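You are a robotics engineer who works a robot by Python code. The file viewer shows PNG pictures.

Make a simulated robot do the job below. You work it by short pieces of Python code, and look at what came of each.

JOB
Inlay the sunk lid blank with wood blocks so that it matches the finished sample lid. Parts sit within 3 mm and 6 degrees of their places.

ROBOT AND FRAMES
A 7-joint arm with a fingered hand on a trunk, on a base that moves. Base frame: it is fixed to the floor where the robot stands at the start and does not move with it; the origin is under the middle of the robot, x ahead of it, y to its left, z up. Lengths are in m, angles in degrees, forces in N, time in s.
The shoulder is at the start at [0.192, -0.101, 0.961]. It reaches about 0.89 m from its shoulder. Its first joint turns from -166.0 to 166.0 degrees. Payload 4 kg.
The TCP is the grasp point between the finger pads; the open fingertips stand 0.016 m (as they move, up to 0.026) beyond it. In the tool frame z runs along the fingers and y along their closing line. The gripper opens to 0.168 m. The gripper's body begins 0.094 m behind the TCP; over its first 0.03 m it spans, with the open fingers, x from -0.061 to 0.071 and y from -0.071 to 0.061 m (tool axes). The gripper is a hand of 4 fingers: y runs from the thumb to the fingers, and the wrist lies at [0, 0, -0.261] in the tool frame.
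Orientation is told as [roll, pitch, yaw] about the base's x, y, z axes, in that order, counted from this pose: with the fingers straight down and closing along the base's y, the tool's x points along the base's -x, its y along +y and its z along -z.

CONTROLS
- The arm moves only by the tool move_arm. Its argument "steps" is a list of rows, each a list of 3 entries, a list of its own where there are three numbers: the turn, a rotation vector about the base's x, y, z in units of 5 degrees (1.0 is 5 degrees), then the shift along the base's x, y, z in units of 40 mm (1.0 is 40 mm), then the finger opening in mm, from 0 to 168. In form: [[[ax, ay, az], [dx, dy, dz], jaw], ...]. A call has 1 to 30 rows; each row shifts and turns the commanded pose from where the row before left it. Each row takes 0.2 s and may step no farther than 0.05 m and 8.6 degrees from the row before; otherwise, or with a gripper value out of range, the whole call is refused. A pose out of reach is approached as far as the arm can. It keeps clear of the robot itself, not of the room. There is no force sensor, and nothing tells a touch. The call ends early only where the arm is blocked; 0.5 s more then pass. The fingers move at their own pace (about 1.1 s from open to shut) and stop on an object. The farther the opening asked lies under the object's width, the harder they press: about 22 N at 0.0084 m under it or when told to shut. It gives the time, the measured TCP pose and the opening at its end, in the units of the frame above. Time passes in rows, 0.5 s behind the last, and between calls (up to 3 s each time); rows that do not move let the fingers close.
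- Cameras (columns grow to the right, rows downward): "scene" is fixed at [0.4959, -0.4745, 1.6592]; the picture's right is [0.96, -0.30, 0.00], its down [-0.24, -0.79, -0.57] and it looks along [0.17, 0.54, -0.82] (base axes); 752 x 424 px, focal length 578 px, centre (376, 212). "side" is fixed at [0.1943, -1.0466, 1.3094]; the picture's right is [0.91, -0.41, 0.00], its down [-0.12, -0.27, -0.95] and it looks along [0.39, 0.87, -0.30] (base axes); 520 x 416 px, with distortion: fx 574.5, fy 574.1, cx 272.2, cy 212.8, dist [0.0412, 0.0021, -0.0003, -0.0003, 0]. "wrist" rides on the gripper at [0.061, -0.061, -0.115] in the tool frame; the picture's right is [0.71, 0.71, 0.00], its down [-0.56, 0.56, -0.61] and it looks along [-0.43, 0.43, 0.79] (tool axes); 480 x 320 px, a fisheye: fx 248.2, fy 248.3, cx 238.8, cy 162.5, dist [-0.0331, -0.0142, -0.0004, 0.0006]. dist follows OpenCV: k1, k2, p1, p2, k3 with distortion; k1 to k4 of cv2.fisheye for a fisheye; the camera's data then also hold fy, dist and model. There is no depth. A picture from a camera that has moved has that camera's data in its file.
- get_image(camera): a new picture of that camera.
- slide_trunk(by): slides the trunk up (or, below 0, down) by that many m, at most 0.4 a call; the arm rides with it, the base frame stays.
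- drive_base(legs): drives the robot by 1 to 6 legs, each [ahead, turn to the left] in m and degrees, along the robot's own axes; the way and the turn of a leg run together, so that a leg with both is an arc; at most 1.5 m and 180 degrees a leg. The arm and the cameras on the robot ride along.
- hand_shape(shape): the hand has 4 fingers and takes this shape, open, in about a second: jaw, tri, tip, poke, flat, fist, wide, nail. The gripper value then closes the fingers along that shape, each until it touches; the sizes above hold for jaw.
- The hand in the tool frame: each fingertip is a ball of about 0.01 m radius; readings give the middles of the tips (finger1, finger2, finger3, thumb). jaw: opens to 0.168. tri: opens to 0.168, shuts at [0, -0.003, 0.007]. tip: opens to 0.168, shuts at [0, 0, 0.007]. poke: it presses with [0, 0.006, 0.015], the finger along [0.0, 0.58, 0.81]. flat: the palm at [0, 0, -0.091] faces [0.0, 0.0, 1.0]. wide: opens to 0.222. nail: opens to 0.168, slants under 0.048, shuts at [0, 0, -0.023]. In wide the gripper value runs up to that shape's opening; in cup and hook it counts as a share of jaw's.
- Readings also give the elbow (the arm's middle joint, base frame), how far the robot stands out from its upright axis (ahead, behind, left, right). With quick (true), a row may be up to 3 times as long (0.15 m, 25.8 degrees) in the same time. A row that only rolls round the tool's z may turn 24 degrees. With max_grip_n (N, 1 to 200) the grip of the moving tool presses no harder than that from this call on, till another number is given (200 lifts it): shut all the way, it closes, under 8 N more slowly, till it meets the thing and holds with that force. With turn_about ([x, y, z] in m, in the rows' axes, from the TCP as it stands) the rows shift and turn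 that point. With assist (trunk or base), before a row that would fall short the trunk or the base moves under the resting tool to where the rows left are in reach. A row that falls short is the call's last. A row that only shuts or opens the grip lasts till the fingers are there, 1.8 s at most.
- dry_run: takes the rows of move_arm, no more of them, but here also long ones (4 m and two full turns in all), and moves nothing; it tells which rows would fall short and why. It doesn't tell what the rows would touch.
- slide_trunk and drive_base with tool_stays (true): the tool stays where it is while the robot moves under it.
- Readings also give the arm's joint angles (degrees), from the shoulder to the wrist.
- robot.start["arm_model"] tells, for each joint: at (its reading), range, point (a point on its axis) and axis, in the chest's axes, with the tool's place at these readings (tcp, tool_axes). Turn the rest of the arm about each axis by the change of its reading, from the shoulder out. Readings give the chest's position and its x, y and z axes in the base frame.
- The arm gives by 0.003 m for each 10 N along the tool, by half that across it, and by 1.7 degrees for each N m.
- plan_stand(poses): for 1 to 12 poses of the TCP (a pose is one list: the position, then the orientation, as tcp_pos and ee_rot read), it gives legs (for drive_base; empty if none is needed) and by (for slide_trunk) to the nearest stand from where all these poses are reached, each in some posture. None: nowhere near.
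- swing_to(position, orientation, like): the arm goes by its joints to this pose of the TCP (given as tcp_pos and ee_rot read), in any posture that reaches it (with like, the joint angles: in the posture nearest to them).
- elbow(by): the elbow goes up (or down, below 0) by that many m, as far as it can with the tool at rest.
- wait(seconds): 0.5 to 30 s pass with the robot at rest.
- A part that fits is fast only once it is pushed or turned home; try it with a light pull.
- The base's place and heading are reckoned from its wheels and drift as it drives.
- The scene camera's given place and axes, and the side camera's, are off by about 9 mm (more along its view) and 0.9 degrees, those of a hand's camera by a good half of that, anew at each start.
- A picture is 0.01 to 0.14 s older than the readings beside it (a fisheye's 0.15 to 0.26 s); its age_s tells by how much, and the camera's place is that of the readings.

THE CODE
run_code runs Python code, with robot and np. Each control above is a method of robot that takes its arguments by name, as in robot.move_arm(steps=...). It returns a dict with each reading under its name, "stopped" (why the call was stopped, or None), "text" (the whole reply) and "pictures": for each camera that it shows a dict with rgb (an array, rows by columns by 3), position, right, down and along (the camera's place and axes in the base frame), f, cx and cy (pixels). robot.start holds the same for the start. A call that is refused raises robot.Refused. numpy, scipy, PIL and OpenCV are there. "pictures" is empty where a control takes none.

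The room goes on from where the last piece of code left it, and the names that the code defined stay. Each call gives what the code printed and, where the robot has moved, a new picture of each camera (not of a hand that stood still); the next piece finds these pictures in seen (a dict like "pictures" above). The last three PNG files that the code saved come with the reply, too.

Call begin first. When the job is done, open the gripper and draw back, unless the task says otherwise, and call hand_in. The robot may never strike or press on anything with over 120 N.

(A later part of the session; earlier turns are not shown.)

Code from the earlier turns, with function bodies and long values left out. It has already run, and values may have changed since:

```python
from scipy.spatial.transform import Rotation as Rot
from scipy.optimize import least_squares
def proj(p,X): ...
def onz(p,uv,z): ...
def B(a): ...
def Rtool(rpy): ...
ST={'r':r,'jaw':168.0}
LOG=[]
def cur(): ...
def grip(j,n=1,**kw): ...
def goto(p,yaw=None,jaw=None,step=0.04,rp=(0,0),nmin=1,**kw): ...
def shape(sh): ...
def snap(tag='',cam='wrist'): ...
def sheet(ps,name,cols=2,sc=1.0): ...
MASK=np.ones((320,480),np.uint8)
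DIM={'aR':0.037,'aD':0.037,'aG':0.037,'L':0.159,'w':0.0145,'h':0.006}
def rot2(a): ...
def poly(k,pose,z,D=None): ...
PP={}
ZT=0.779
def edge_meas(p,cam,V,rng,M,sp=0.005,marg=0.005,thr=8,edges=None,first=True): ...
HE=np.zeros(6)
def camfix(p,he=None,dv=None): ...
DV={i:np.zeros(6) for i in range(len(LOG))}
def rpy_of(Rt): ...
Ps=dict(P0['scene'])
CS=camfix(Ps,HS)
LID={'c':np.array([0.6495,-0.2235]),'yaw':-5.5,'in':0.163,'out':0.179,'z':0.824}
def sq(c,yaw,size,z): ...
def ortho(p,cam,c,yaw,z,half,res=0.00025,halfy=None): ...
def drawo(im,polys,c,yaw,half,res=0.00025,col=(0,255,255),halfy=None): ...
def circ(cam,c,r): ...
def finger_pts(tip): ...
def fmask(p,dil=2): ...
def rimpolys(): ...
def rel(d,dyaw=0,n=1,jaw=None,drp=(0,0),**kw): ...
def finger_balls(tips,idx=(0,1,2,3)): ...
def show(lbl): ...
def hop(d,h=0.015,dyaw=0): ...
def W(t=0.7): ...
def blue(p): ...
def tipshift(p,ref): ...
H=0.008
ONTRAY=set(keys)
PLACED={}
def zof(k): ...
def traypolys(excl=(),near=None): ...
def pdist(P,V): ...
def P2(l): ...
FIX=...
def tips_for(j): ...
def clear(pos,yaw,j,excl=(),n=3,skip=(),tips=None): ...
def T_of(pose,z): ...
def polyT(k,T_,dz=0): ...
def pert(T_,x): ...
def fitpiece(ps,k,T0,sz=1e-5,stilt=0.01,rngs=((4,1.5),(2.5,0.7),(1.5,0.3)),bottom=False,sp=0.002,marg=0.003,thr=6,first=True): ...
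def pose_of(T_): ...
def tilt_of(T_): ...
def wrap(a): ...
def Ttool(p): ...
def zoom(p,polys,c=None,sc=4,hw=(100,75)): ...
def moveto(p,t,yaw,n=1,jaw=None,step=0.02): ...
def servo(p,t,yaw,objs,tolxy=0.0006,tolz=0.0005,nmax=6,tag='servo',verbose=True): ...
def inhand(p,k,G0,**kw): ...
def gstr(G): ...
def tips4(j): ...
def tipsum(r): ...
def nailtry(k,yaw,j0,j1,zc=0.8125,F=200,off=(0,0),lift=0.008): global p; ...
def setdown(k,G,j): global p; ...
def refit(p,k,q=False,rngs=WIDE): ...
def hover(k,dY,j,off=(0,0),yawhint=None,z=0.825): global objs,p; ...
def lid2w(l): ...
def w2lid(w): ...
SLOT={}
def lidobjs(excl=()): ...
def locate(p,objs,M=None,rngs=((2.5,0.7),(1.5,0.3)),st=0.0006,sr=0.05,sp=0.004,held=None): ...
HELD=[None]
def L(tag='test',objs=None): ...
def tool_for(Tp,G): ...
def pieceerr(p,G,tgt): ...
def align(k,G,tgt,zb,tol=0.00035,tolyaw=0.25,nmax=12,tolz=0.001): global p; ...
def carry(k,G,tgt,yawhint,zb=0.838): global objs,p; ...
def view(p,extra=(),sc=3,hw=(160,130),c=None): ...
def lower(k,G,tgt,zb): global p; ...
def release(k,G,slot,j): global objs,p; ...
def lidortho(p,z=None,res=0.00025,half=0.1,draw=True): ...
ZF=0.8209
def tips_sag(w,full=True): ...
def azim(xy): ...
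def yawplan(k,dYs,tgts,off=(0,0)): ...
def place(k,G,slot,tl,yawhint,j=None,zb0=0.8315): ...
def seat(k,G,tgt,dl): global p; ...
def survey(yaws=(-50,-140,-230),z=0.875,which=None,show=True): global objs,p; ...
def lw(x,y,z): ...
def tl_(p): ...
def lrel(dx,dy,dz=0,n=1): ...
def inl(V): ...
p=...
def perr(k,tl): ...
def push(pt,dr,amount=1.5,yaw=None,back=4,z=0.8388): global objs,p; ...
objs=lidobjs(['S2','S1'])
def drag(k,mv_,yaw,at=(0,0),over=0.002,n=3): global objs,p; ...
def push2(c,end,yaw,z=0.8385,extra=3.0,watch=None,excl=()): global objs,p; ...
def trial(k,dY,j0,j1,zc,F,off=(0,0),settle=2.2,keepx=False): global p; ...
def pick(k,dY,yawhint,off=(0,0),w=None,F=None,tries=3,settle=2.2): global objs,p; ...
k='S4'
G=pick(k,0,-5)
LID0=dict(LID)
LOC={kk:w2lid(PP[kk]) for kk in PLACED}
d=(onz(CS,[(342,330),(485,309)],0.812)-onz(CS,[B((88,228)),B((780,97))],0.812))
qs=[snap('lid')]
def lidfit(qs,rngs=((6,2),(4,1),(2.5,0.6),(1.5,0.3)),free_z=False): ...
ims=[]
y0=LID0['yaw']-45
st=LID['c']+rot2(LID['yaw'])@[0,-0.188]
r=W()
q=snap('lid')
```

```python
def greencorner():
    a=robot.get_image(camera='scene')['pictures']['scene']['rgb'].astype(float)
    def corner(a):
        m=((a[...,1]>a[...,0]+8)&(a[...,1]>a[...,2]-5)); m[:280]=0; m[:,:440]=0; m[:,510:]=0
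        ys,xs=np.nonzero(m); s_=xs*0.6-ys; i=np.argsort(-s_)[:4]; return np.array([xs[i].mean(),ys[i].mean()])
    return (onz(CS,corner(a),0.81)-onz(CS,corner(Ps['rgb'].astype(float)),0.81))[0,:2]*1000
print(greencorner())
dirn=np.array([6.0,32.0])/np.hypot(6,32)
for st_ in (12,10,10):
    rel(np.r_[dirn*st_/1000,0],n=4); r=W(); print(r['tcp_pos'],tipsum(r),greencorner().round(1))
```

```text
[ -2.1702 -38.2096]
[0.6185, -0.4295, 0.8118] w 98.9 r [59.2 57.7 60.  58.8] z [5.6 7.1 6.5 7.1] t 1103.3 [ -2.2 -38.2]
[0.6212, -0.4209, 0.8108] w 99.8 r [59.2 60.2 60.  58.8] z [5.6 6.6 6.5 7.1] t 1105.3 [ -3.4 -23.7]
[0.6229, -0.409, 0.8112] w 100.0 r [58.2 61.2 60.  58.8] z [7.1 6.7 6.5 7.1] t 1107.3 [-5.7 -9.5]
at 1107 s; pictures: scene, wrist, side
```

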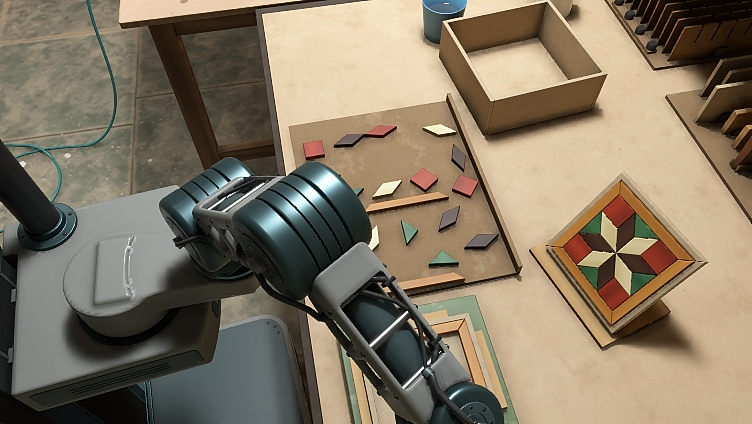

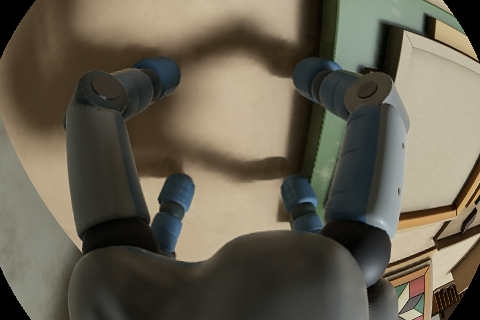

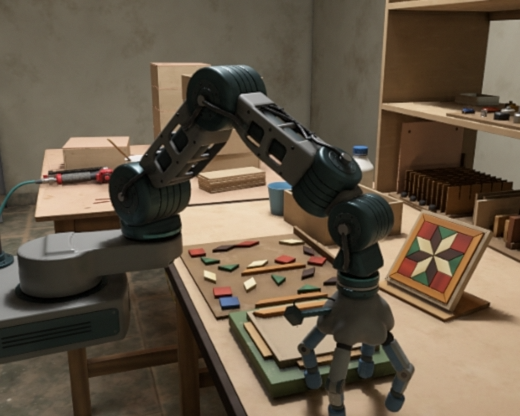

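```python
rel([0.005,0.007,0],n=4); r=W(); d=greencorner(); print(d.round(1))
rel([-0.001,-0.012,0],n=3); rel([0,0,0.08],n=4); shape('tip')
LID['c']=LID0['c']+d/1000; LID['yaw']=LID0['yaw']
for kk in LOC: PP[kk]=lid2w(LOC[kk])
qs=[]
for y in(-50,-140,-230): goto(np.r_[LID['c'],0.885],y,jaw=168); W(); qs.append(snap('lid'))
lidfit(qs,rngs=((9,3),(6,2),(4,1),(2.5,0.6),(1.5,0.3)))
ps=survey(); lidfit(ps+qs,rngs=((1.5,0.3),))
```

```text
[-5.1 -2.7]
lid [ 0.6453 -0.2279] -4.91 from start [-4.  -5.4] 0.52 res 0.39 [[-0.0, 0.9, 0.6], [0.2, 0.3, -0.2], [-0.2, -1.2, 2.0]]
S2 s1 off [0.17 0.19] 0.09 dz 0.4 [0.6 2.5] {'n': 446, 'e': 0.15, 'in': 0.96}
S1 s0 off [0.16 0.17] 0.03 dz -0.5 [-3.   0.2] {'n': 397, 'e': 0.21, 'in': 0.92}
lid [ 0.6454 -0.2276] -4.92 from start [-4.  -5.1] 0.51 res 0.41 [[-0.3, 0.7, -1.1], [-0.7, 0.0, -0.4], [1.1, -0.2, 1.0], [0.0, -0.4, 0.3], [0.2, 0.4, -0.2], [-0.3, -0.6, 1.2]]
at 1131 s; pictures: scene, wrist, side, s.png
```

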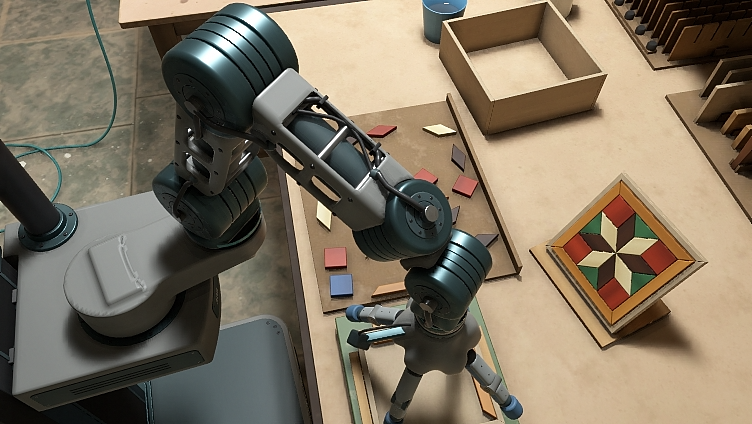

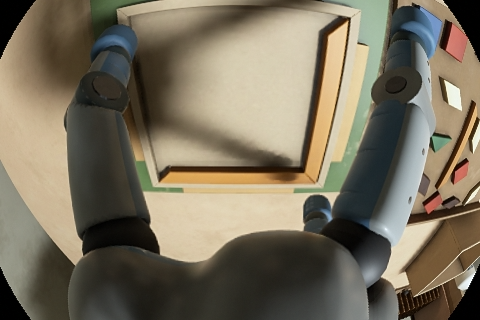

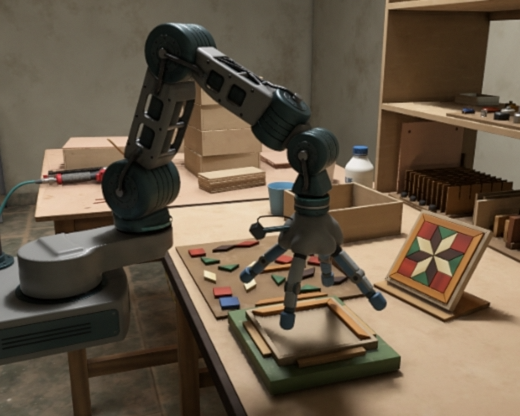

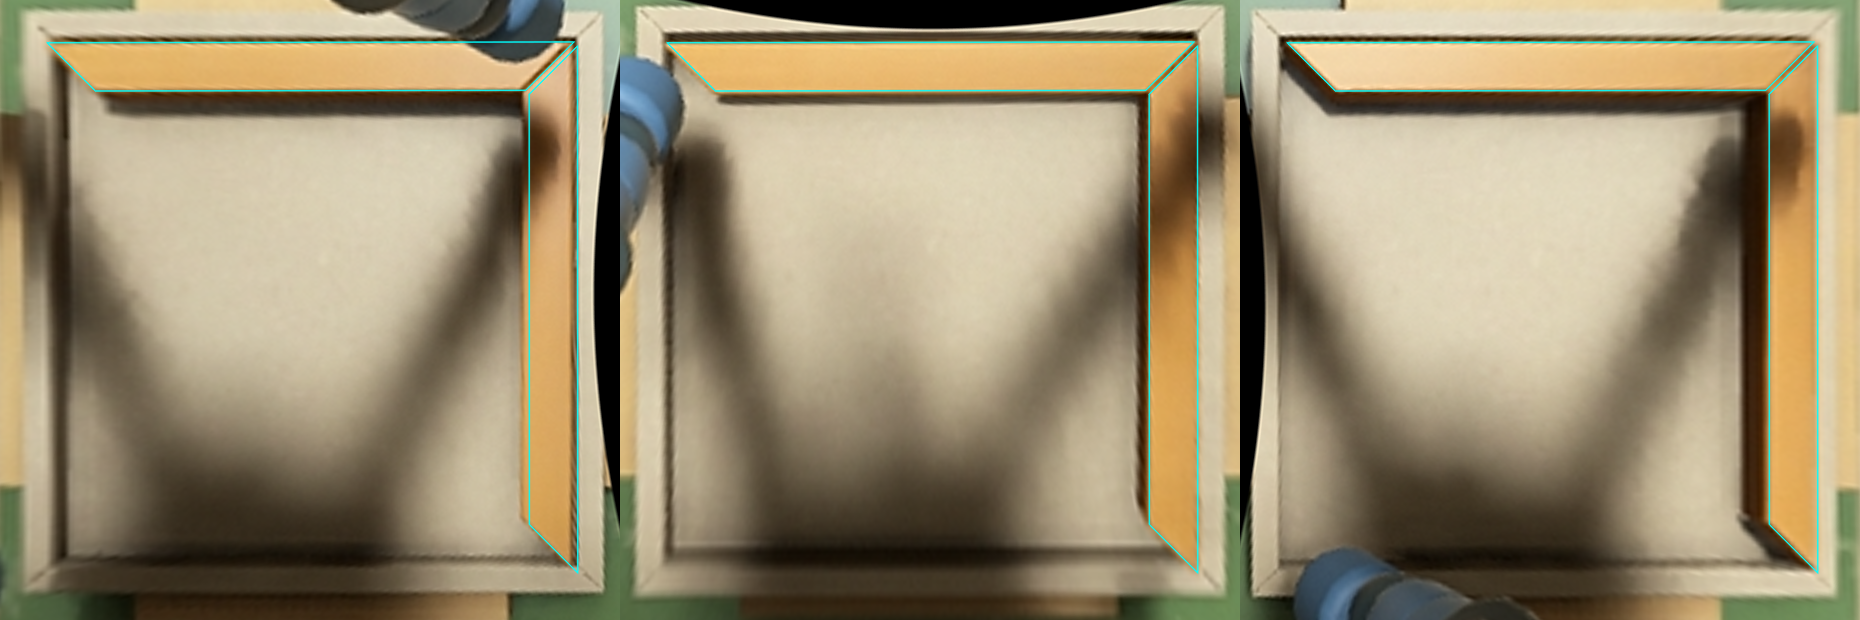

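```python
_lidobjs=lidobjs
def rimonly(): return _lidobjs(list(PLACED))
lidobjs=lambda excl=(): rimonly()
lidfit(ps+qs,rngs=((5,2),(3,1),(2.5,0.6),(1.5,0.3)))
lidobjs=_lidobjs
def analyse(ps,which=None,show=True,rngs=((4,1.5),(2.5,0.6),(1.3,0.3))):
    for q in ps: locate(q,rimonly(),st=0.0008,rngs=((3.5,1),(2,0.5),(1.5,0.3)))
    for kk in (which or PLACED): Tk,info=fitpiece(ps,kk,T_of(PP[kk],ZF+H),rngs=rngs); PP[kk]=pose_of(Tk)
    for q in ps: locate(q,lidobjs(),st=0.0008,rngs=((2,0.5),(1.5,0.3),))
    for kk in (which or PLACED):
        Tk,info=fitpiece(ps,kk,T_of(PP[kk],ZF+H),rngs=((1.3,0.3),)); PP[kk]=pose_of(Tk)
        T6,info=fitpiece(ps,kk,T_of(PP[kk],ZF+H),sz=0.003,stilt=5,rngs=((2,0.5),(1.3,0.3)))
        e=w2lid(PP[kk])-SLOT[PLACED[kk]]; print(kk,PLACED[kk],'off',np.round(e[:2]*1000,2),round((e[2]+45)%90-45,2),'dz',round((T6[2,3]-ZF-H)*1000,1),tilt_of(T6),info)
    if show: sheet([drawo(lidortho(q,res=0.0003,half=0.093),[],LID['c'],LID['yaw'],0.093,0.0003) for q in ps[:3]],'s.png',min(3,len(ps)))
def survey(yaws=(-50,-140,-230),z=0.875,which=None,show=True):
    global p,objs
    ps=[]; objs=lidobjs(); t,_=cur()
    if t[2]<0.868: goto(np.r_[t[:2],0.868])
    if abs(ST['yaw']-yaws[-1])<abs(ST['yaw']-yaws[0]): yaws=yaws[::-1]
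    for y in yaws:
        goto(np.r_[LID['c'],z],y,jaw=168,max_grip_n=200); W(); p=snap('survey'); ps.append(p)
    analyse(ps,which,show); objs=lidobjs(); return ps
analyse(ps+qs); print([ (q['dv'][:3]*1000).round(1).tolist() for q in ps+qs])
```

```text
lid [ 0.6455 -0.2261] -4.88 from start [-3.8 -3.5] 0.55 res 0.32 [[0.7, -0.1, -0.6], [-0.9, 0.4, -1.4], [1.4, -0.6, 0.6], [0.2, 0.7, -0.1], [0.2, 0.1, -0.6], [-1.6, -0.5, -0.2]]
S2 s1 off [-0.17 -1.92] 0.03 dz -0.1 [0.6 1.7] {'n': 897, 'e': 0.15, 'in': 0.95}
S1 s0 off [-0.45 -1.41] -0.07 dz 0.1 [-3.  0.] {'n': 911, 'e': 0.21, 'in': 0.92}
[[0.9, -0.1, -0.5], [-0.9, -0.2, -1.7], [1.2, -0.6, 0.4], [0.1, 0.7, -0.2], [0.1, 0.0, -0.9], [-1.0, -0.5, -0.1]]
at 1131 s; pictures: s.png
```

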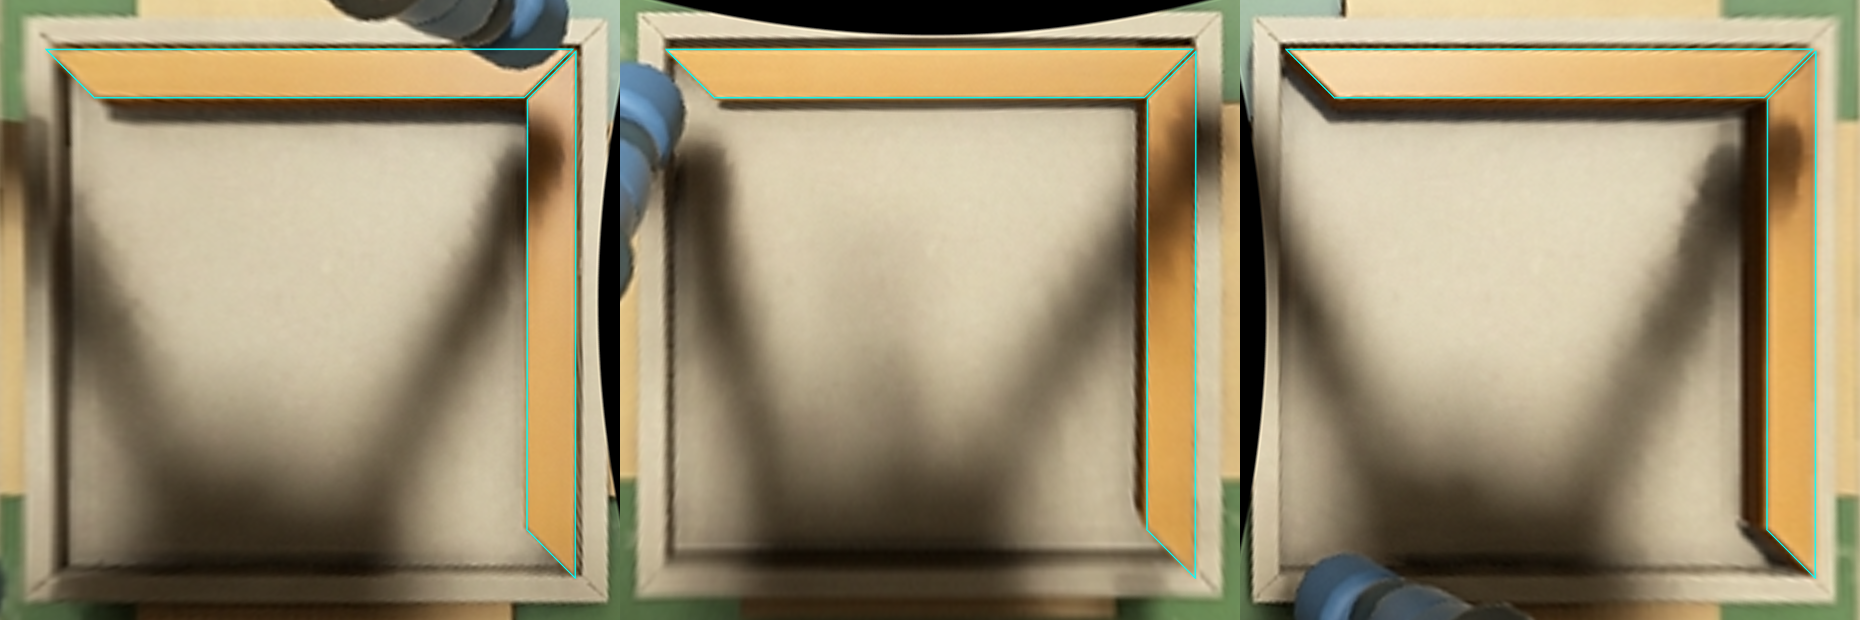

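```python
r=shape('poke'); r=grip(0,max_grip_n=3); r=W(1.5)
push2((0,51),(0,59.5),LID['yaw'],z=0.838,excl=['S2'])
shape('tip'); ps=survey(show=False)
def trial(k,dY,j0,j1,zc,F,off=(0,0),settle=2.2,keepx=False,lift=0.015):
    global p
    z0=zof(k); dz0=z0-ZT
    yaw=PP[k][2]+dY; c=PP[k][:2]+rot2(PP[k][2])@np.array(off)
    p=servo(p,np.r_[c,0.820+dz0],yaw,objs,0.001,0.0015,nmax=4,verbose=False); ref=PP[k].copy()
    if k not in PLACED: refit(p,k,True); ref=PP[k].copy()
    grip(j0,max_grip_n=200); W(); p=L('x',objs); yaw=ST['yaw']+wrap(PP[k][2]+dY-ST['yaw'])
    c=PP[k][:2]+rot2(PP[k][2])@np.array(off)
    p=servo(p,np.r_[c,0.8185+dz0],yaw,objs,0.0005,0.001,nmax=8,verbose=False)
    rel([0,0,zc+dz0-p['t'][2]],n=2); r=W(); p=L('x',objs); G=np.linalg.inv(Ttool(p))@T_of(ref,z0)
    print(' down',np.round(G[:3,3]*1000,1),tipsum(r))
    r=grip(j1,max_grip_n=F); r=W(settle); p=L('shut',objs); Tk=refit(p,k,True,rngs=((3,1),(2,0.5),(1.5,0.3)))
    d=rot2(-ref[2])@(PP[k][:2]-ref[:2]); print(' moved in closing (piece axes)',(d*1000).round(2),round(wrap(PP[k][2]-ref[2]),2))
    if keepx: PP[k][:2]=ref[:2]+rot2(ref[2])@[0,d[1]]; Tk=T_of(PP[k],z0)
    G0=np.linalg.inv(Ttool(p))@Tk; print(' shut',gstr(G0),tipsum(r)); r0=r
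    rel([0,0,lift],n=3); r=W(1.0); p=L('lift',objs); G,info=inhand(p,k,G0)
    ok=np.linalg.norm(G[:3,3]-G0[:3,3])<0.002 and info['in']>0.6 and abs(r['gripper_width']-r0['gripper_width'])<0.0025
    print(' lift',p['t'],gstr(G),info,tipsum(r),'HELD' if ok else 'no')
    return ok,G0
k='S1'; objs=lidobjs([k]); yaw=-90+LID['yaw']
goto(np.r_[PP[k][:2],0.87],yaw,jaw=24); goto(np.r_[PP[k][:2],0.853]); W(); p=L('x',objs)
ok,G=trial(k,wrap(yaw-PP[k][2]) if abs(wrap(yaw-PP[k][2]))<90 else -180,6,0,0.811,200,keepx=True,lift=0.0035)
print(ST['yaw'])
```

```text
down [ 0.238  50.9795  0.8381]
  at [-0.0143 53.9684  0.8381] cmd [ 0.2 53.5] [-0.8 -0.2  7. ]
  at [-0.5277 56.1301  0.8378] cmd [ 0.2 56. ] [-0.8 -0.2  7. ]
  at [-0.1345 57.9245  0.8381] cmd [ 0.6 58.4] [-0.8 -0.2  7. ]
  at [ 0.1727 58.6971  0.8375] cmd [ 0.7 60. ] [-0.8 -0.2  7. ]
  at [ 0.2749 58.8988  0.8376] cmd [ 0.5 60.8] [-0.8 -0.2  7. ]
  at [ 0.3646 59.0277  0.838 ] cmd [ 0.2 61.4] [-0.1 -0.3  6.5]
  at [ 0.3484 58.8735  0.8379] cmd [-0.1 61.9] [-0.1 -0.3  6.5]
S2 s1 off [0.05 0.51] -0.08 dz 0.1 [-0.  -0.3] {'n': 445, 'e': 0.14, 'in': 0.94}
S1 s0 off [-0.55 -0.97] -0.2 dz 0.1 [-3.1 -0.1] {'n': 465, 'e': 0.19, 'in': 0.94}
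 down [ 0.1  0.4 12.1] w 7.5 r [124.1  12.4 123.6  13. ] z [-13.6   5.6 -13.7   5.7] t 1175.8
 moved in closing (piece axes) [-0.02 -0.06] -0.34
 shut [ 0.1   0.38 12.1 ] yaw 0.40 tilt [0.1 0. ] w 6.0 r [ 99.5   7.8 100.1   7.7] z [3.  5.  2.4 4.3] t 1178.8
 lift [ 0.7181 -0.2333  0.8428] [ 0.5   0.29 12.1 ] yaw 0.26 tilt [0.1 0. ] {'n': 81, 'e': 0.22, 'in': 0.96} w 6.0 r [99.5  7.8 97.8  7.7] z [3.  5.  5.8 4.3] t 1180.8 HELD
-95.07522399477509
at 1181 s; pictures: scene, wrist, side
```

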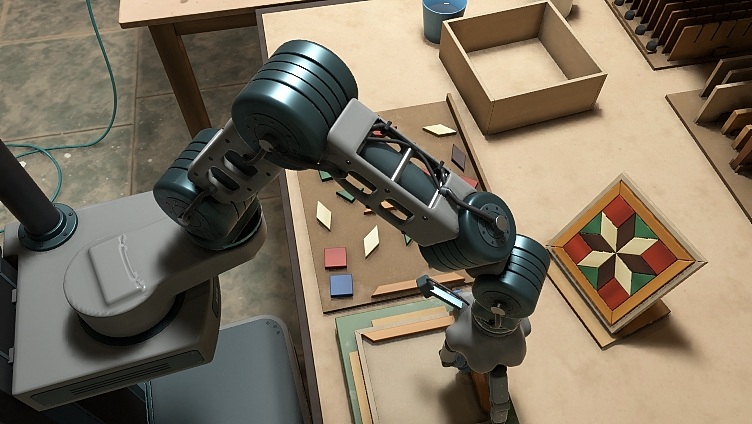

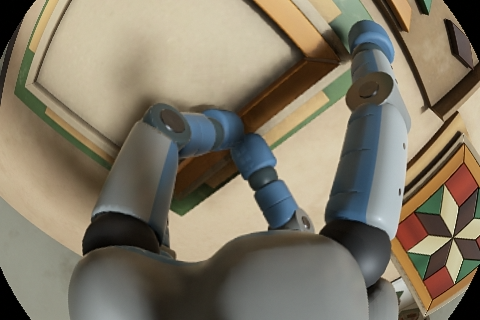

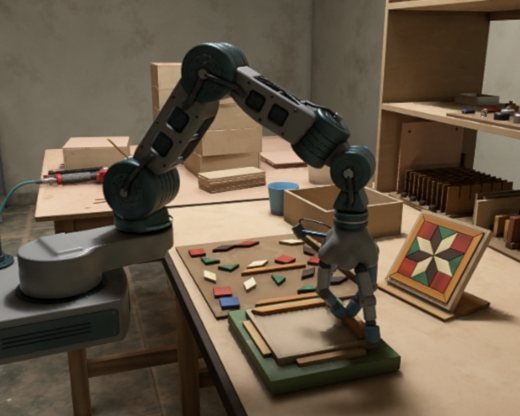

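```python
PLACED.pop(k); HELD[0]=(k,G); objs=lidobjs(); p=L('x',objs); slot='s0'
tgt=lid2w(SLOT[slot]+[0.0003,0.0003,0])
align(k,G,tgt,0.8222,tol=0.0003,tolyaw=0.2,tolz=0.0008)
def release(k,G,slot,j,ref=True):
    global p,objs
    PP[k]=pose_of(Ttool(p)@G); r=grip(j,max_grip_n=200); r=W(1.2); print(' open',tipsum(r)); rel([0,0,0.004],n=2); rel([0,0,0.028],n=3); HELD[0]=None; PLACED[k]=slot
    W(); objs=lidobjs([k]); p=L('after',objs)
    if ref:
        refit(p,k,rngs=((2.5,0.7),(1.5,0.3))); e=w2lid(PP[k])-SLOT[slot]; print(k,slot,'off nominal',np.round(e[:2]*1000,2),round((e[2]+45)%90-45,2))
    objs=lidobjs()
lower(k,G,tgt,0.8212)
release(k,G,slot,10)
def analyse(ps,which=None,show=True,rngs=((3,1.0),(2,0.6),(1.3,0.3))):
    global lidobjs
    lidobjs=lambda excl=(): rimonly()
    try: lidfit(ps,rngs=((3.5,1),(2,0.5),(1.5,0.3)))
    finally: lidobjs=_lidobjs
    for q in ps: locate(q,rimonly(),st=0.0008,rngs=((3,1),(2,0.5),(1.5,0.3)))
    for kk in (which or PLACED): Tk,info=fitpiece(ps,kk,T_of(PP[kk],ZF+H),rngs=rngs); PP[kk]=pose_of(Tk)
    for q in ps: locate(q,lidobjs(),st=0.0008,rngs=((2,0.5),(1.5,0.3),))
    for kk in (which or PLACED):
        Tk,info=fitpiece(ps,kk,T_of(PP[kk],ZF+H),rngs=((1.3,0.3),)); PP[kk]=pose_of(Tk)
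        T6,info=fitpiece(ps,kk,T_of(PP[kk],ZF+H),sz=0.003,stilt=5,rngs=((2,0.5),(1.3,0.3)))
        e=w2lid(PP[kk])-SLOT[PLACED[kk]]; print(kk,PLACED[kk],'off',np.round(e[:2]*1000,2),round((e[2]+45)%90-45,2),'dz',round((T6[2,3]-ZF-H)*1000,1),tilt_of(T6),info)
    if show: sheet([lidortho(q,res=0.0003,half=0.093) for q in ps[:3]],'s.png',min(3,len(ps)))
ps=survey()
```

```text
align 11 [ 0.29 -0.87 -0.1 ] bottom 0.822 [ -0.13   0.23 -94.58] 136 0.27
lower 0.8212 bottom 0.8211 err [ 0.25 -0.84 -0.13] seen [ 0.14 -1.05 -0.15] {'n': 80, 'e': 0.21, 'in': 0.95} w 6.0 r [99.5  7.8 97.8  7.7] z [3.  5.  5.8 4.3] t 1196.0
 open w 10.4 r [124.4  14.2 123.9  15.4] z [-12.4   7.  -12.7   7.6] t 1198.3
S1 moved [-0.    0.   -0.02] {'n': 94, 'e': 0.18, 'in': 0.84}
S1 s0 off nominal [ 0.54 -0.54] -0.16
lid [ 0.6462 -0.2252] -4.95 from start [-3.1 -2.6] 0.48 res 0.28 [[0.2, -0.6, -0.6], [0.8, 0.3, 0.2], [-1.0, 0.3, -0.2]]
S2 s1 off [-0.1   0.39] -0.01 dz 0.1 [ 0.2 -0.5] {'n': 429, 'e': 0.15, 'in': 0.94}
S1 s0 off [ 0.11 -0.65] 0.1 dz 0.0 [-1.3 -0. ] {'n': 462, 'e': 0.14, 'in': 0.97}
at 1211 s; pictures: scene, wrist, side, s.png
```

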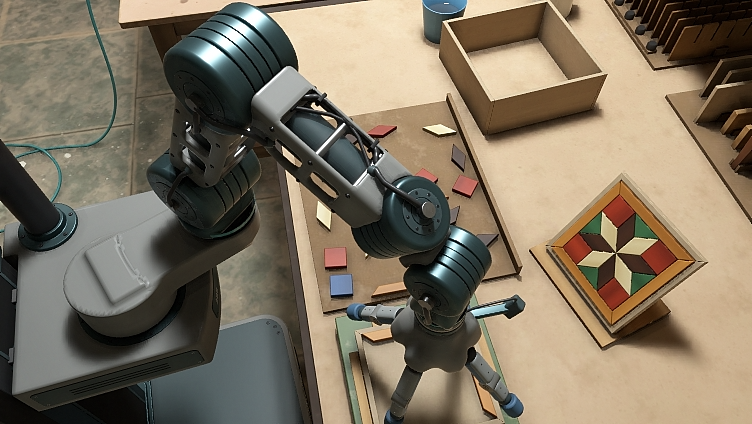

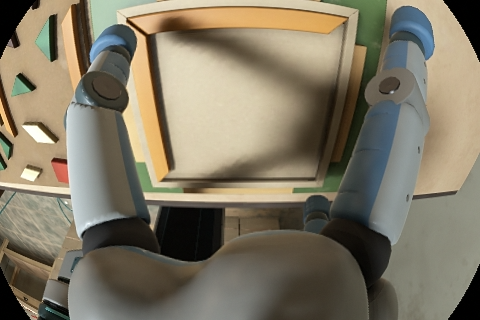

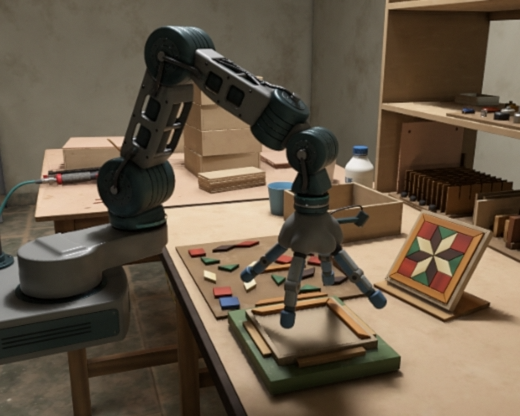

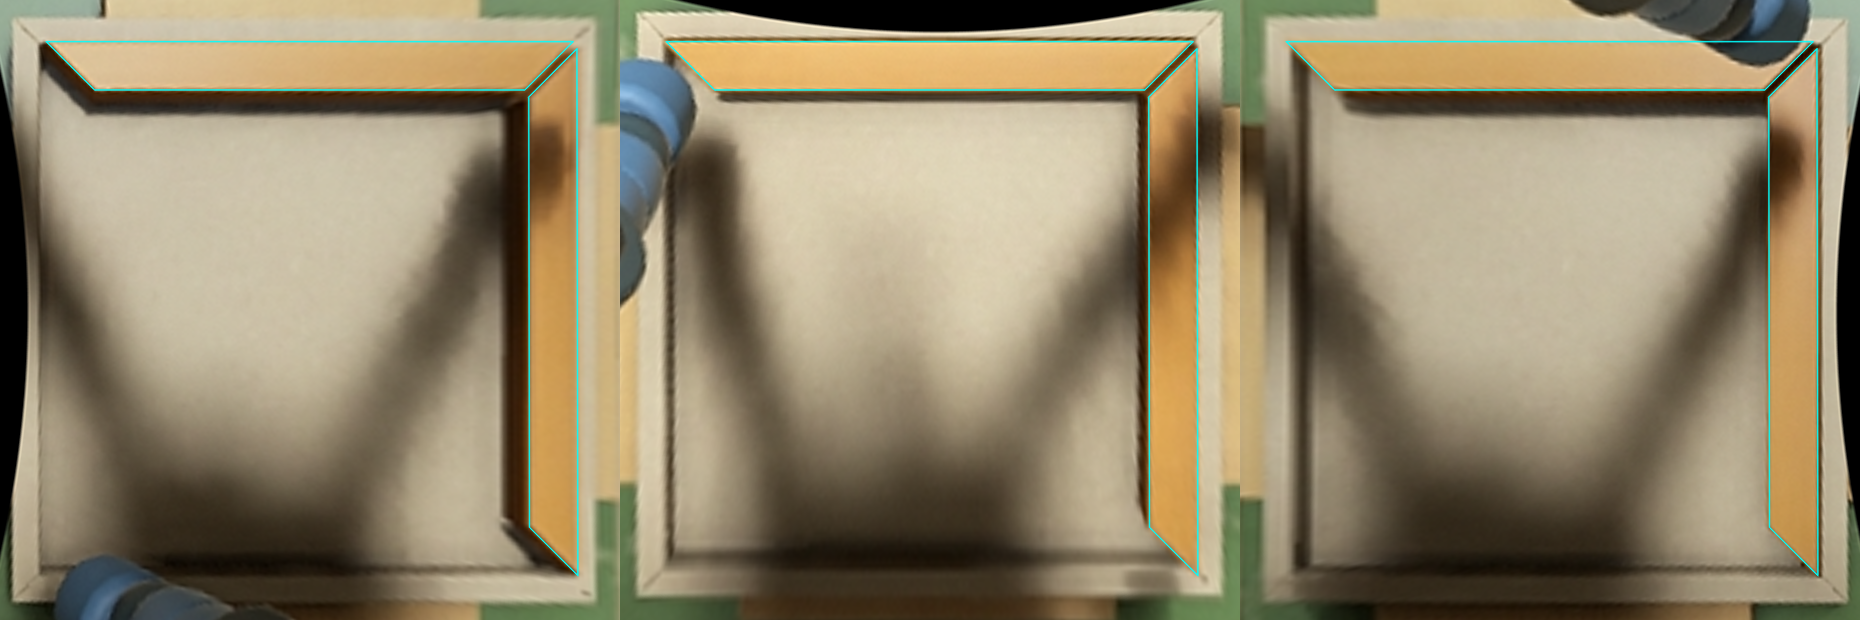

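```python
def edge_off(views,V,z,rng=2.5,first=True,lidc=None):
    """median outward offset (mm) of each edge of polygon V per view, plus view angle"""
    out=[]
    for q,cam,M in views:
        row=[]
        ms=edge_meas(q,cam,V,rng,M,sp=0.0015,marg=0.003,thr=6,first=first)
        for e in range(len(V)):
            A,Bq=V[e],V[(e+1)%len(V)]; d=(Bq-A)/np.linalg.norm(Bq-A); o=np.array([d[1],-d[0],0])
            U=[m[2] for m in ms if m[0]==e]
            v=cam['position']-(A+Bq)/2; ang=np.degrees(np.arctan2(v@o,v[2]))
            row.append(f"{np.median((onz(cam,U,z)-A)@o)*1000:6.2f}@{ang:4.0f}" if len(U)>3 else '     -     ')
        print('  '.join(row))
views=[(LOG[i],camfix(LOG[i],HE,DV[i]),MASK) for i in range(7)]
print('inner (sides -y,-x,+y,+x), + means smaller recess'); edge_off(views,sq(LID0['c'],LID0['yaw'],LID['in'],LID['z'])[::-1],LID['z'])
print('outer (+y,-x,-y,+x)'); edge_off(views,sq(LID0['c'],LID0['yaw'],LID['out'],LID['z']),LID['z'])
views=[(q,q['C'],q['M']) for q in ps]
for kk in('S1','S2'): print(kk,'(mitre,short,mitre,long)'); edge_off(views,poly(kk,PP[kk],ZF+H),ZF+H)
ims=[]
for c in (lw(74,74,0),lw(74,-74,0),lw(-74,74,0)):
    for q in ps: ims.append(drawo(ortho(q,q['C'],c[:2],LID['yaw'],ZF+H,0.016,0.00008),[poly(kk,PP[kk],0) for kk in PLACED],c[:2],LID['yaw'],0.016,0.00008))
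sheet(ims,'s.png',3)
```

```text
inner (sides -y,-x,+y,+x), + means smaller recess
 -0.29@   7   -0.05@   8    0.03@  35    0.10@  34
 -0.68@  26    0.22@  -1    0.02@  27    0.33@  46
  0.14@  36   -0.09@   5   -0.14@   5    0.33@  36
  0.32@  48       -         0.03@  -5    0.11@  27
  0.17@  38    0.42@  35   -0.19@   1   -0.09@   6
 -0.11@  30    0.34@  47   -0.13@  22   -0.03@  -5
 -0.13@   9    0.78@  37   -0.07@  33    0.07@   3
outer (+y,-x,-y,+x)
  0.07@ -36   -0.36@ -10    0.34@  -9    0.05@ -35
  0.05@ -30    0.03@  -2    0.51@ -29    0.13@ -47
 -0.24@  -7   -0.28@  -7    0.34@ -38    0.12@ -37
  0.05@   2   -0.35@ -29    0.33@ -49    0.06@ -29
 -0.22@  -4    0.11@ -36    0.18@ -39   -0.23@  -8
 -0.16@ -25   -0.07@ -49    0.10@ -32   -0.26@   2
  0.18@ -35   -0.19@ -39    0.05@ -12   -0.70@  -5
S1 (mitre,short,mitre,long)
 -0.42@  21    0.02@  42   -0.20@  20    0.05@ -44
 -0.03@  19    0.30@  20   -0.27@ -20    0.17@ -24
 -0.09@ -20   -0.12@  -8   -0.34@ -20   -0.09@   3
S2 (mitre,short,mitre,long)
 -0.18@  20    0.05@  21    0.02@ -20   -0.01@ -25
  0.25@ -20    0.19@  -7   -0.34@ -19    0.11@   2
 -0.16@ -19    0.03@  21       -         0.06@ -25
at 1211 s; pictures: s.png
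```

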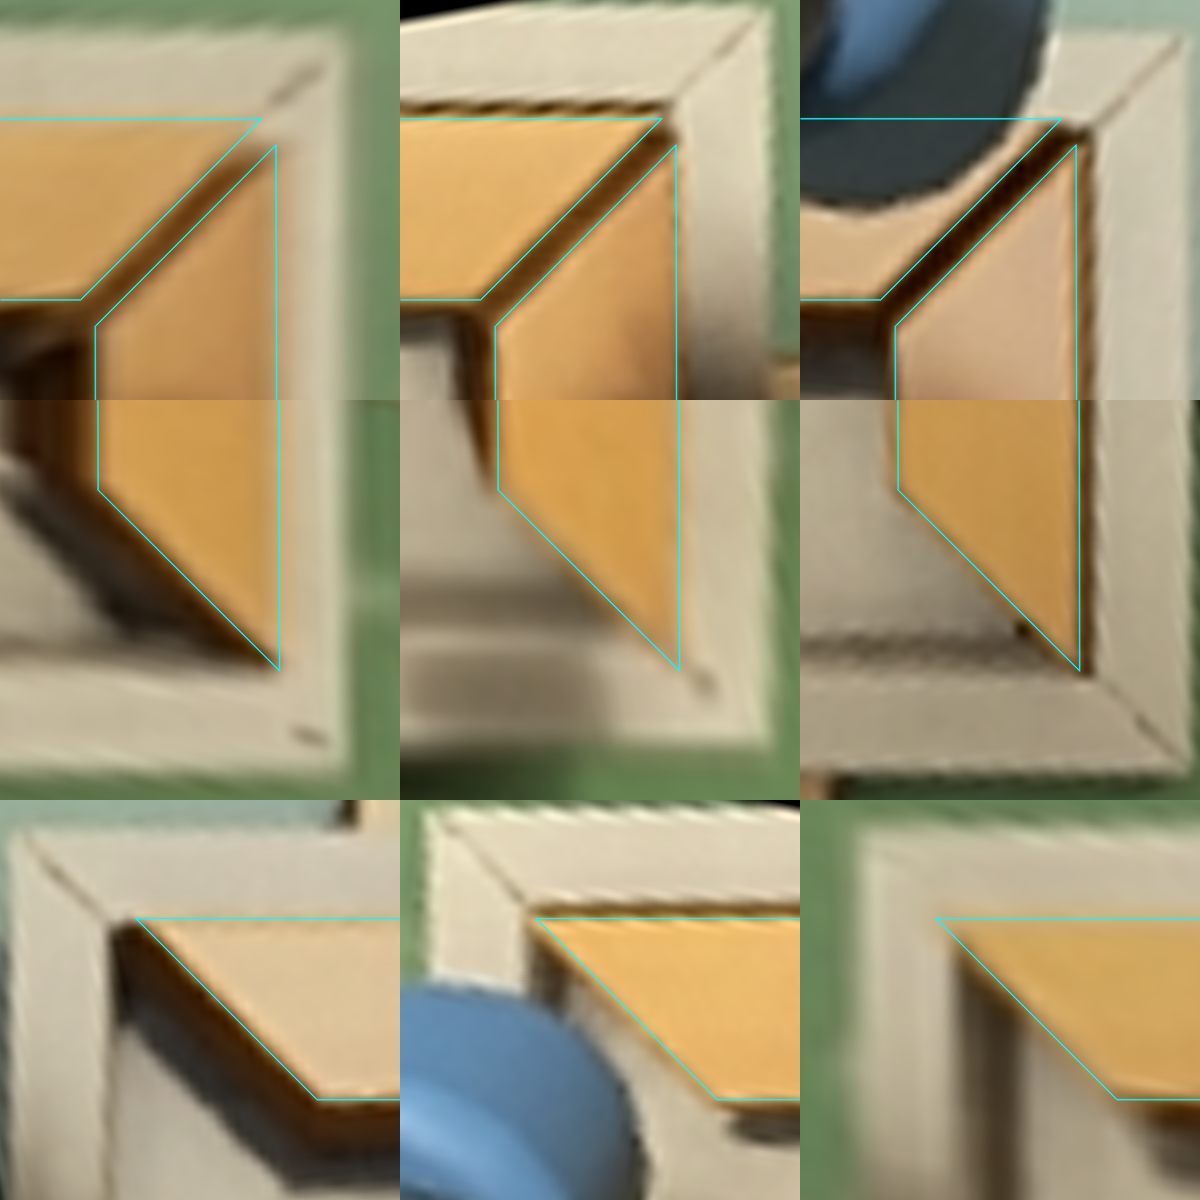

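```python
idx=[i for i,q in enumerate(LOG) if q['tag']=='align'][-12:]
prev=None
for i in [idx[0]-1]+idx:
    q=LOG[i]; print(pieceerr(q,G,tgt).round(2),'z',round(q['t'][2],4),'dv',(q['dv'][:3]*1000).round(1),'rpy',rpy_of(q['Rt']).round(2),q['nloc'],round(q['eloc'],2),q['q'])
```

```text
[ 0.1  -1.23 -0.52] z 0.8428 dv [-0.5 -1.6  0.5] rpy [ -0.05   0.18 -95.  ] 140 0.24 [-12.7, 54.9, 28.6, 100.1, -0.2, 51.5, -36.9]
[ 0.22 -0.24 -0.14] z 0.842 dv [-2.6 -0.3 -0.2] rpy [ -0.06   0.07 -94.62] 129 0.26 [-12.7, 54.8, 28.6, 100.2, -0.2, 51.4, -37.3]
[-0.92 -0.01 -0.09] z 0.8421 dv [-1.3 -0.7 -0.1] rpy [ -0.15   0.22 -94.57] 138 0.27 [-12.8, 54.9, 28.5, 100.5, -0.2, 51.2, -37.4]
[ 0.06  0.52 -0.07] z 0.8427 dv [-1.  -0.8 -0.1] rpy [ -0.08   0.16 -94.55] 138 0.28 [-12.8, 54.8, 28.5, 100.3, -0.2, 51.4, -37.2]
[-0.08 -0.43 -0.03] z 0.8425 dv [-0.4 -0.1  1.2] rpy [ -0.1    0.15 -94.51] 139 0.28 [-12.7, 54.8, 28.5, 100.3, -0.2, 51.4, -37.4]
[-0.1  -0.44 -0.03] z 0.8425 dv [-0.5 -0.1  1.2] rpy [ -0.1    0.15 -94.51] 137 0.27 [-12.7, 54.8, 28.5, 100.3, -0.2, 51.4, -37.4]
[-0.08 -0.44 -0.03] z 0.8425 dv [-0.4 -0.1  1.2] rpy [ -0.1    0.15 -94.51] 136 0.29 [-12.7, 54.8, 28.5, 100.3, -0.2, 51.4, -37.4]
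[-0.64  0.51 -0.01] z 0.8434 dv [-0.9 -1.1  1.8] rpy [ -0.08   0.18 -94.49] 138 0.28 [-12.8, 54.9, 28.3, 100.4, -0.2, 51.5, -37.3]
[ 0.14 -0.65 -0.08] z 0.8422 dv [-1.3 -1.6  0.8] rpy [ -0.1    0.13 -94.56] 138 0.26 [-12.6, 54.7, 28.6, 100.2, -0.2, 51.4, -37.3]
[ 0.08  0.33 -0.09] z 0.8424 dv [-0.3 -1.   0.1] rpy [ -0.07   0.26 -94.57] 138 0.25 [-12.7, 54.7, 28.6, 100.3, -0.2, 51.4, -37.2]
[ 0.06  0.34 -0.09] z 0.8424 dv [-0.3 -1.   0.1] rpy [ -0.07   0.26 -94.57] 138 0.26 [-12.7, 54.7, 28.6, 100.3, -0.2, 51.4, -37.2]
[ 0.01  0.32 -0.09] z 0.8424 dv [-0.4 -1.1  0.1] rpy [ -0.07   0.26 -94.57] 138 0.27 [-12.7, 54.7, 28.6, 100.3, -0.2, 51.4, -37.2]
[ 0.29 -0.87 -0.1 ] z 0.8421 dv [-1.  -0.5  1.4] rpy [ -0.13   0.23 -94.58] 136 0.27 [-12.5, 54.6, 28.7, 100.0, -0.2, 51.5, -37.2]
at 1211 s; pictures: none, as the robot has not moved
```

```python
CH=0.00042; WALL=0.0810
def offs(V,d):
    V=V[:,:2]; D=np.roll(V,-1,0)-V; n=np.c_[D[:,1],-D[:,0]]/np.linalg.norm(D,axis=1)[:,None]; m=np.roll(n,1,0)
    return V+d*(n+m)/(1+(n*m).sum(1))[:,None]
def gap(A,Bq):
    g=-9
    for V,U in((A,Bq),(Bq,A)):
        D=np.roll(V,-1,0)-V; n=np.c_[D[:,1],-D[:,0]]/np.linalg.norm(D,axis=1)[:,None]
        g=max(g,((U[None]-V[:,None])*n[:,None]).sum(2).min(1).max())
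    return g
def outline(k,l): return offs(poly(k,l,0),CH)
def gaps(k,l,walls=True):
    A=outline(k,l); g={kk:gap(A,outline(kk,w2lid(PP[kk])))*1000 for kk in PLACED if kk!=k}
    if walls and k[0]=='S': g.update({'+x':(WALL-A[:,0].max())*1000,'-x':(WALL+A[:,0].min())*1000,'+y':(WALL-A[:,1].max())*1000,'-y':(WALL+A[:,1].min())*1000})
    return {a:round(float(b),2) for a,b in g.items() if b<3}
def mingap(k,l,walls=True): return min(list(gaps(k,l,walls).values())+[3])
def bestins(k,l0,cap=1.3,walls=True,R=2.5):
    best=None
    for dx in np.arange(-R,R+.01,0.125):
        for dy in np.arange(-R,R+.01,0.125):
            l=l0+[dx/1000,dy/1000,0]; sc_=min(mingap(k,l,walls),cap)-0.05*np.hypot(dx,dy)
            if best is None or sc_>best[0]: best=(sc_,l)
    return best[1]
def align(k,G,tgt,zb,tol=0.0004,tolyaw=0.25,nmax=25,tolz=0.0008,need=None,walls=True):
    global p
    for i in range(nmax):
        t,yaw=tool_for(T_of(tgt,zb+H),G); yaw=ST['yaw']+wrap(yaw-ST['yaw']); e=pieceerr(p,G,tgt); ez=t[2]-p['t'][2]
        rl=1+max(0,i-10)*0.08
        good=np.hypot(*e[:2])<tol*1000*rl and abs(e[2])<tolyaw*rl
        if need is not None: good=good or (mingap(k,w2lid(pose_of(Ttool(p)@G)),walls)>=need and np.hypot(*e[:2])<1.0 and abs(e[2])<1)
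        if good and abs(ez)<tolz: break
        if good: rel([0,0,ez],n=1+int(abs(ez)/0.008))
        else:
            Tn=Ttool(p)@G; d=np.r_[tgt[:2]-Tn[:2,3],ez if abs(ez)>tolz*0.6 else 0]
            rv=Rot.from_matrix(Rtool([0,0,yaw])@p['Rt'].T).as_rotvec(degrees=True)
            rel(d,dyaw=-e[2] if abs(e[2])>0.1 else 0,drp=rv[:2] if np.hypot(*rv[:2])>0.3 else (0,0),n=1+int(np.linalg.norm(d)/0.008)); ST['yaw']=yaw
        W(); p=L('align',objs)
    print('align',i,pieceerr(p,G,tgt).round(2),'bottom',round((Ttool(p)@G)[2,3]-H,4),gaps(k,w2lid(pose_of(Ttool(p)@G))),p['nloc'],round(p['eloc'],2))
def lower(k,G,tgt,zb):
    global p
    dz=zb-((Ttool(p)@G)[2,3]-H); rel([0,0,dz],n=1+int(abs(dz)/0.003)); r=W(); p=L('lower',objs); G1,info=inhand(p,k,G,rngs=((2.5,0.7),(1.5,0.3)))
    print('lower',zb,'bottom',round((Ttool(p)@G)[2,3]-H,4),'err',pieceerr(p,G,tgt).round(2),'seen',pieceerr(p,G1,tgt).round(2),info,gaps(k,w2lid(pose_of(Ttool(p)@G)))); return G1
slot='s2'; k='S4'; li=bestins(k,SLOT[slot]); print((li-SLOT[slot])*1000,gaps(k,li))
print(yawplan(k,(0,180),[lid2w(li)]))
G=pick(k,0,-5)
```

```text
[ 0.375 -0.125  0.   ] {'S2': 0.72, '-x': 0.84, '+y': 1.08, '-y': 0.83}
[(0, np.float64(-5.7), np.float64(-94.9), 58, (5.1, 'xb'), np.float64(265.1)), (180, np.float64(-185.7), np.float64(-274.9), 45, (5.1, 'xb'), np.float64(265.1))]
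S4 moved [-0.    0.25 -0.01] {'n': 132, 'e': 0.23, 'in': 0.82}
[-22.8, 48.2, 14.6, 126.3, -0.5, 39.2, -109.5]
 down [ 0.2  0.1 11.4] w 6.5 r [123.9  12.7 123.7  12.4] z [-12.7   5.8 -13.3   7. ] t 1225.4
 moved in closing (piece axes) [0.11 0.19] -0.04
 shut [ 0.11  0.2  11.8 ] yaw -179.84 tilt [ 0.  -0.2] w 6.8 r [98.8  7.2 99.   8.3] z [3.9 4.5 4.2 3.4] t 1228.4
 lift [ 0.6899 -0.0677  0.8258] [ 1.57  0.5  11.81] yaw 177.97 tilt [-0.  -0.2] {'n': 23, 'e': 0.76, 'in': 0.48} w 0.0 r [108.4   6.6 107.1   6. ] z [ 0.   5.7 -0.1  5.9] t 1230.5 no
S4 moved [-0.64 -2.64 -0.04] {'n': 131, 'e': 0.23, 'in': 0.85}
 down [-0.9 -0.1 11.8] w 4.5 r [125.2  11.8 125.2  13.5] z [-13.3   6.4 -13.5   7.1] t 1245.2
 moved in closing (piece axes) [-0.01 -0.13] -0.13
 shut [-1.11 -0.38 12.19] yaw -179.79 tilt [ 0.1 -0.1] w 4.6 r [97.   7.1 96.9  9.1] z [4.7 4.9 4.3 5. ] t 1248.2
 lift [ 0.6894 -0.0703  0.8258] [-1.2  -0.37 12.19] yaw -179.74 tilt [ 0.1 -0.1] {'n': 105, 'e': 0.21, 'in': 0.66} w 4.6 r [97.   7.1 96.9  9.1] z [4.7 4.9 4.3 5. ] t 1250.2 HELD
at 1250 s; pictures: scene, wrist, side
```

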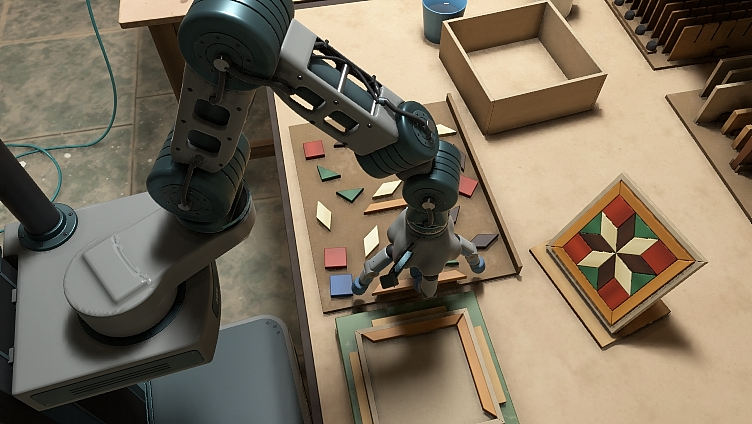

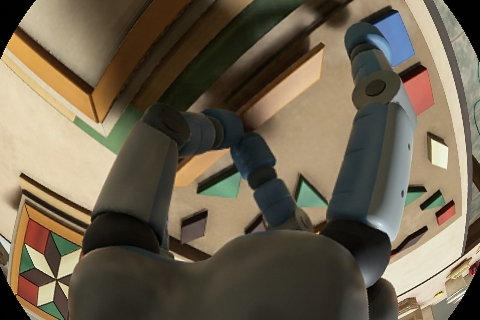

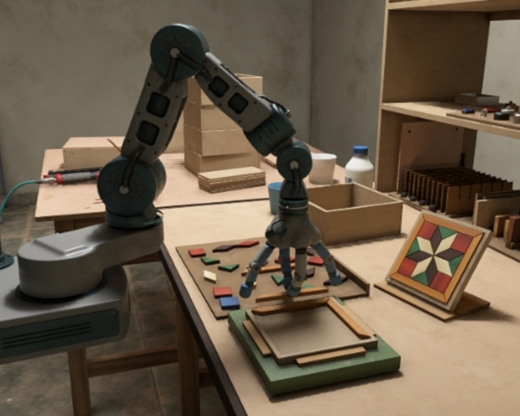

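```python
DIM['L']=0.1576; G[0,3]+=0.0004
def carry(k,G,tgt,yawhint,zb=0.840):
    global p,objs
    ONTRAY.discard(k); HELD[0]=(k,G); objs=lidobjs()
    t,yaw=tool_for(T_of(tgt,zb+H),G); yaw=yawhint+wrap(yaw-yawhint)
    c,_=cur(); goto(np.r_[c[:2],0.868],step=0.012); goto(np.r_[t[:2],0.868],yaw,step=0.02); goto(t,step=0.012); r=W(); p=L('carry',objs); print(tipsum(r),r['joint angles'])
tgt=lid2w(li); carry(k,G,tgt,-95); G1,info=inhand(p,k,G); print(gstr(G),'|',gstr(G1),info)
align(k,G,tgt,0.8305,tol=0.0003,tolyaw=0.15)
sheet([view(p,[polyT(k,Ttool(p)@G)],hw=(160,150))],'s.png',1)
```

```text
w 4.6 r [97.   7.1 96.9  9.1] z [4.7 4.9 4.3 5. ] t 1256.0 [-11.7, 70.2, 6.9, 128.0, -0.2, 45.1, -53.6]
[-0.71 -0.38 12.19] yaw -179.79 tilt [ 0.1 -0.1] | [-0.05 -0.39 12.19] yaw -179.88 tilt [ 0.1 -0.1] {'n': 93, 'e': 0.14, 'in': 0.99}
align 1 [ 0.15 -0.04  0.  ] bottom 0.831 {'S2': 0.98, '-x': 0.99, '+y': 1.35, '-y': 1.02} 78 0.23
at 1258 s; pictures: scene, wrist, side, s.png
```

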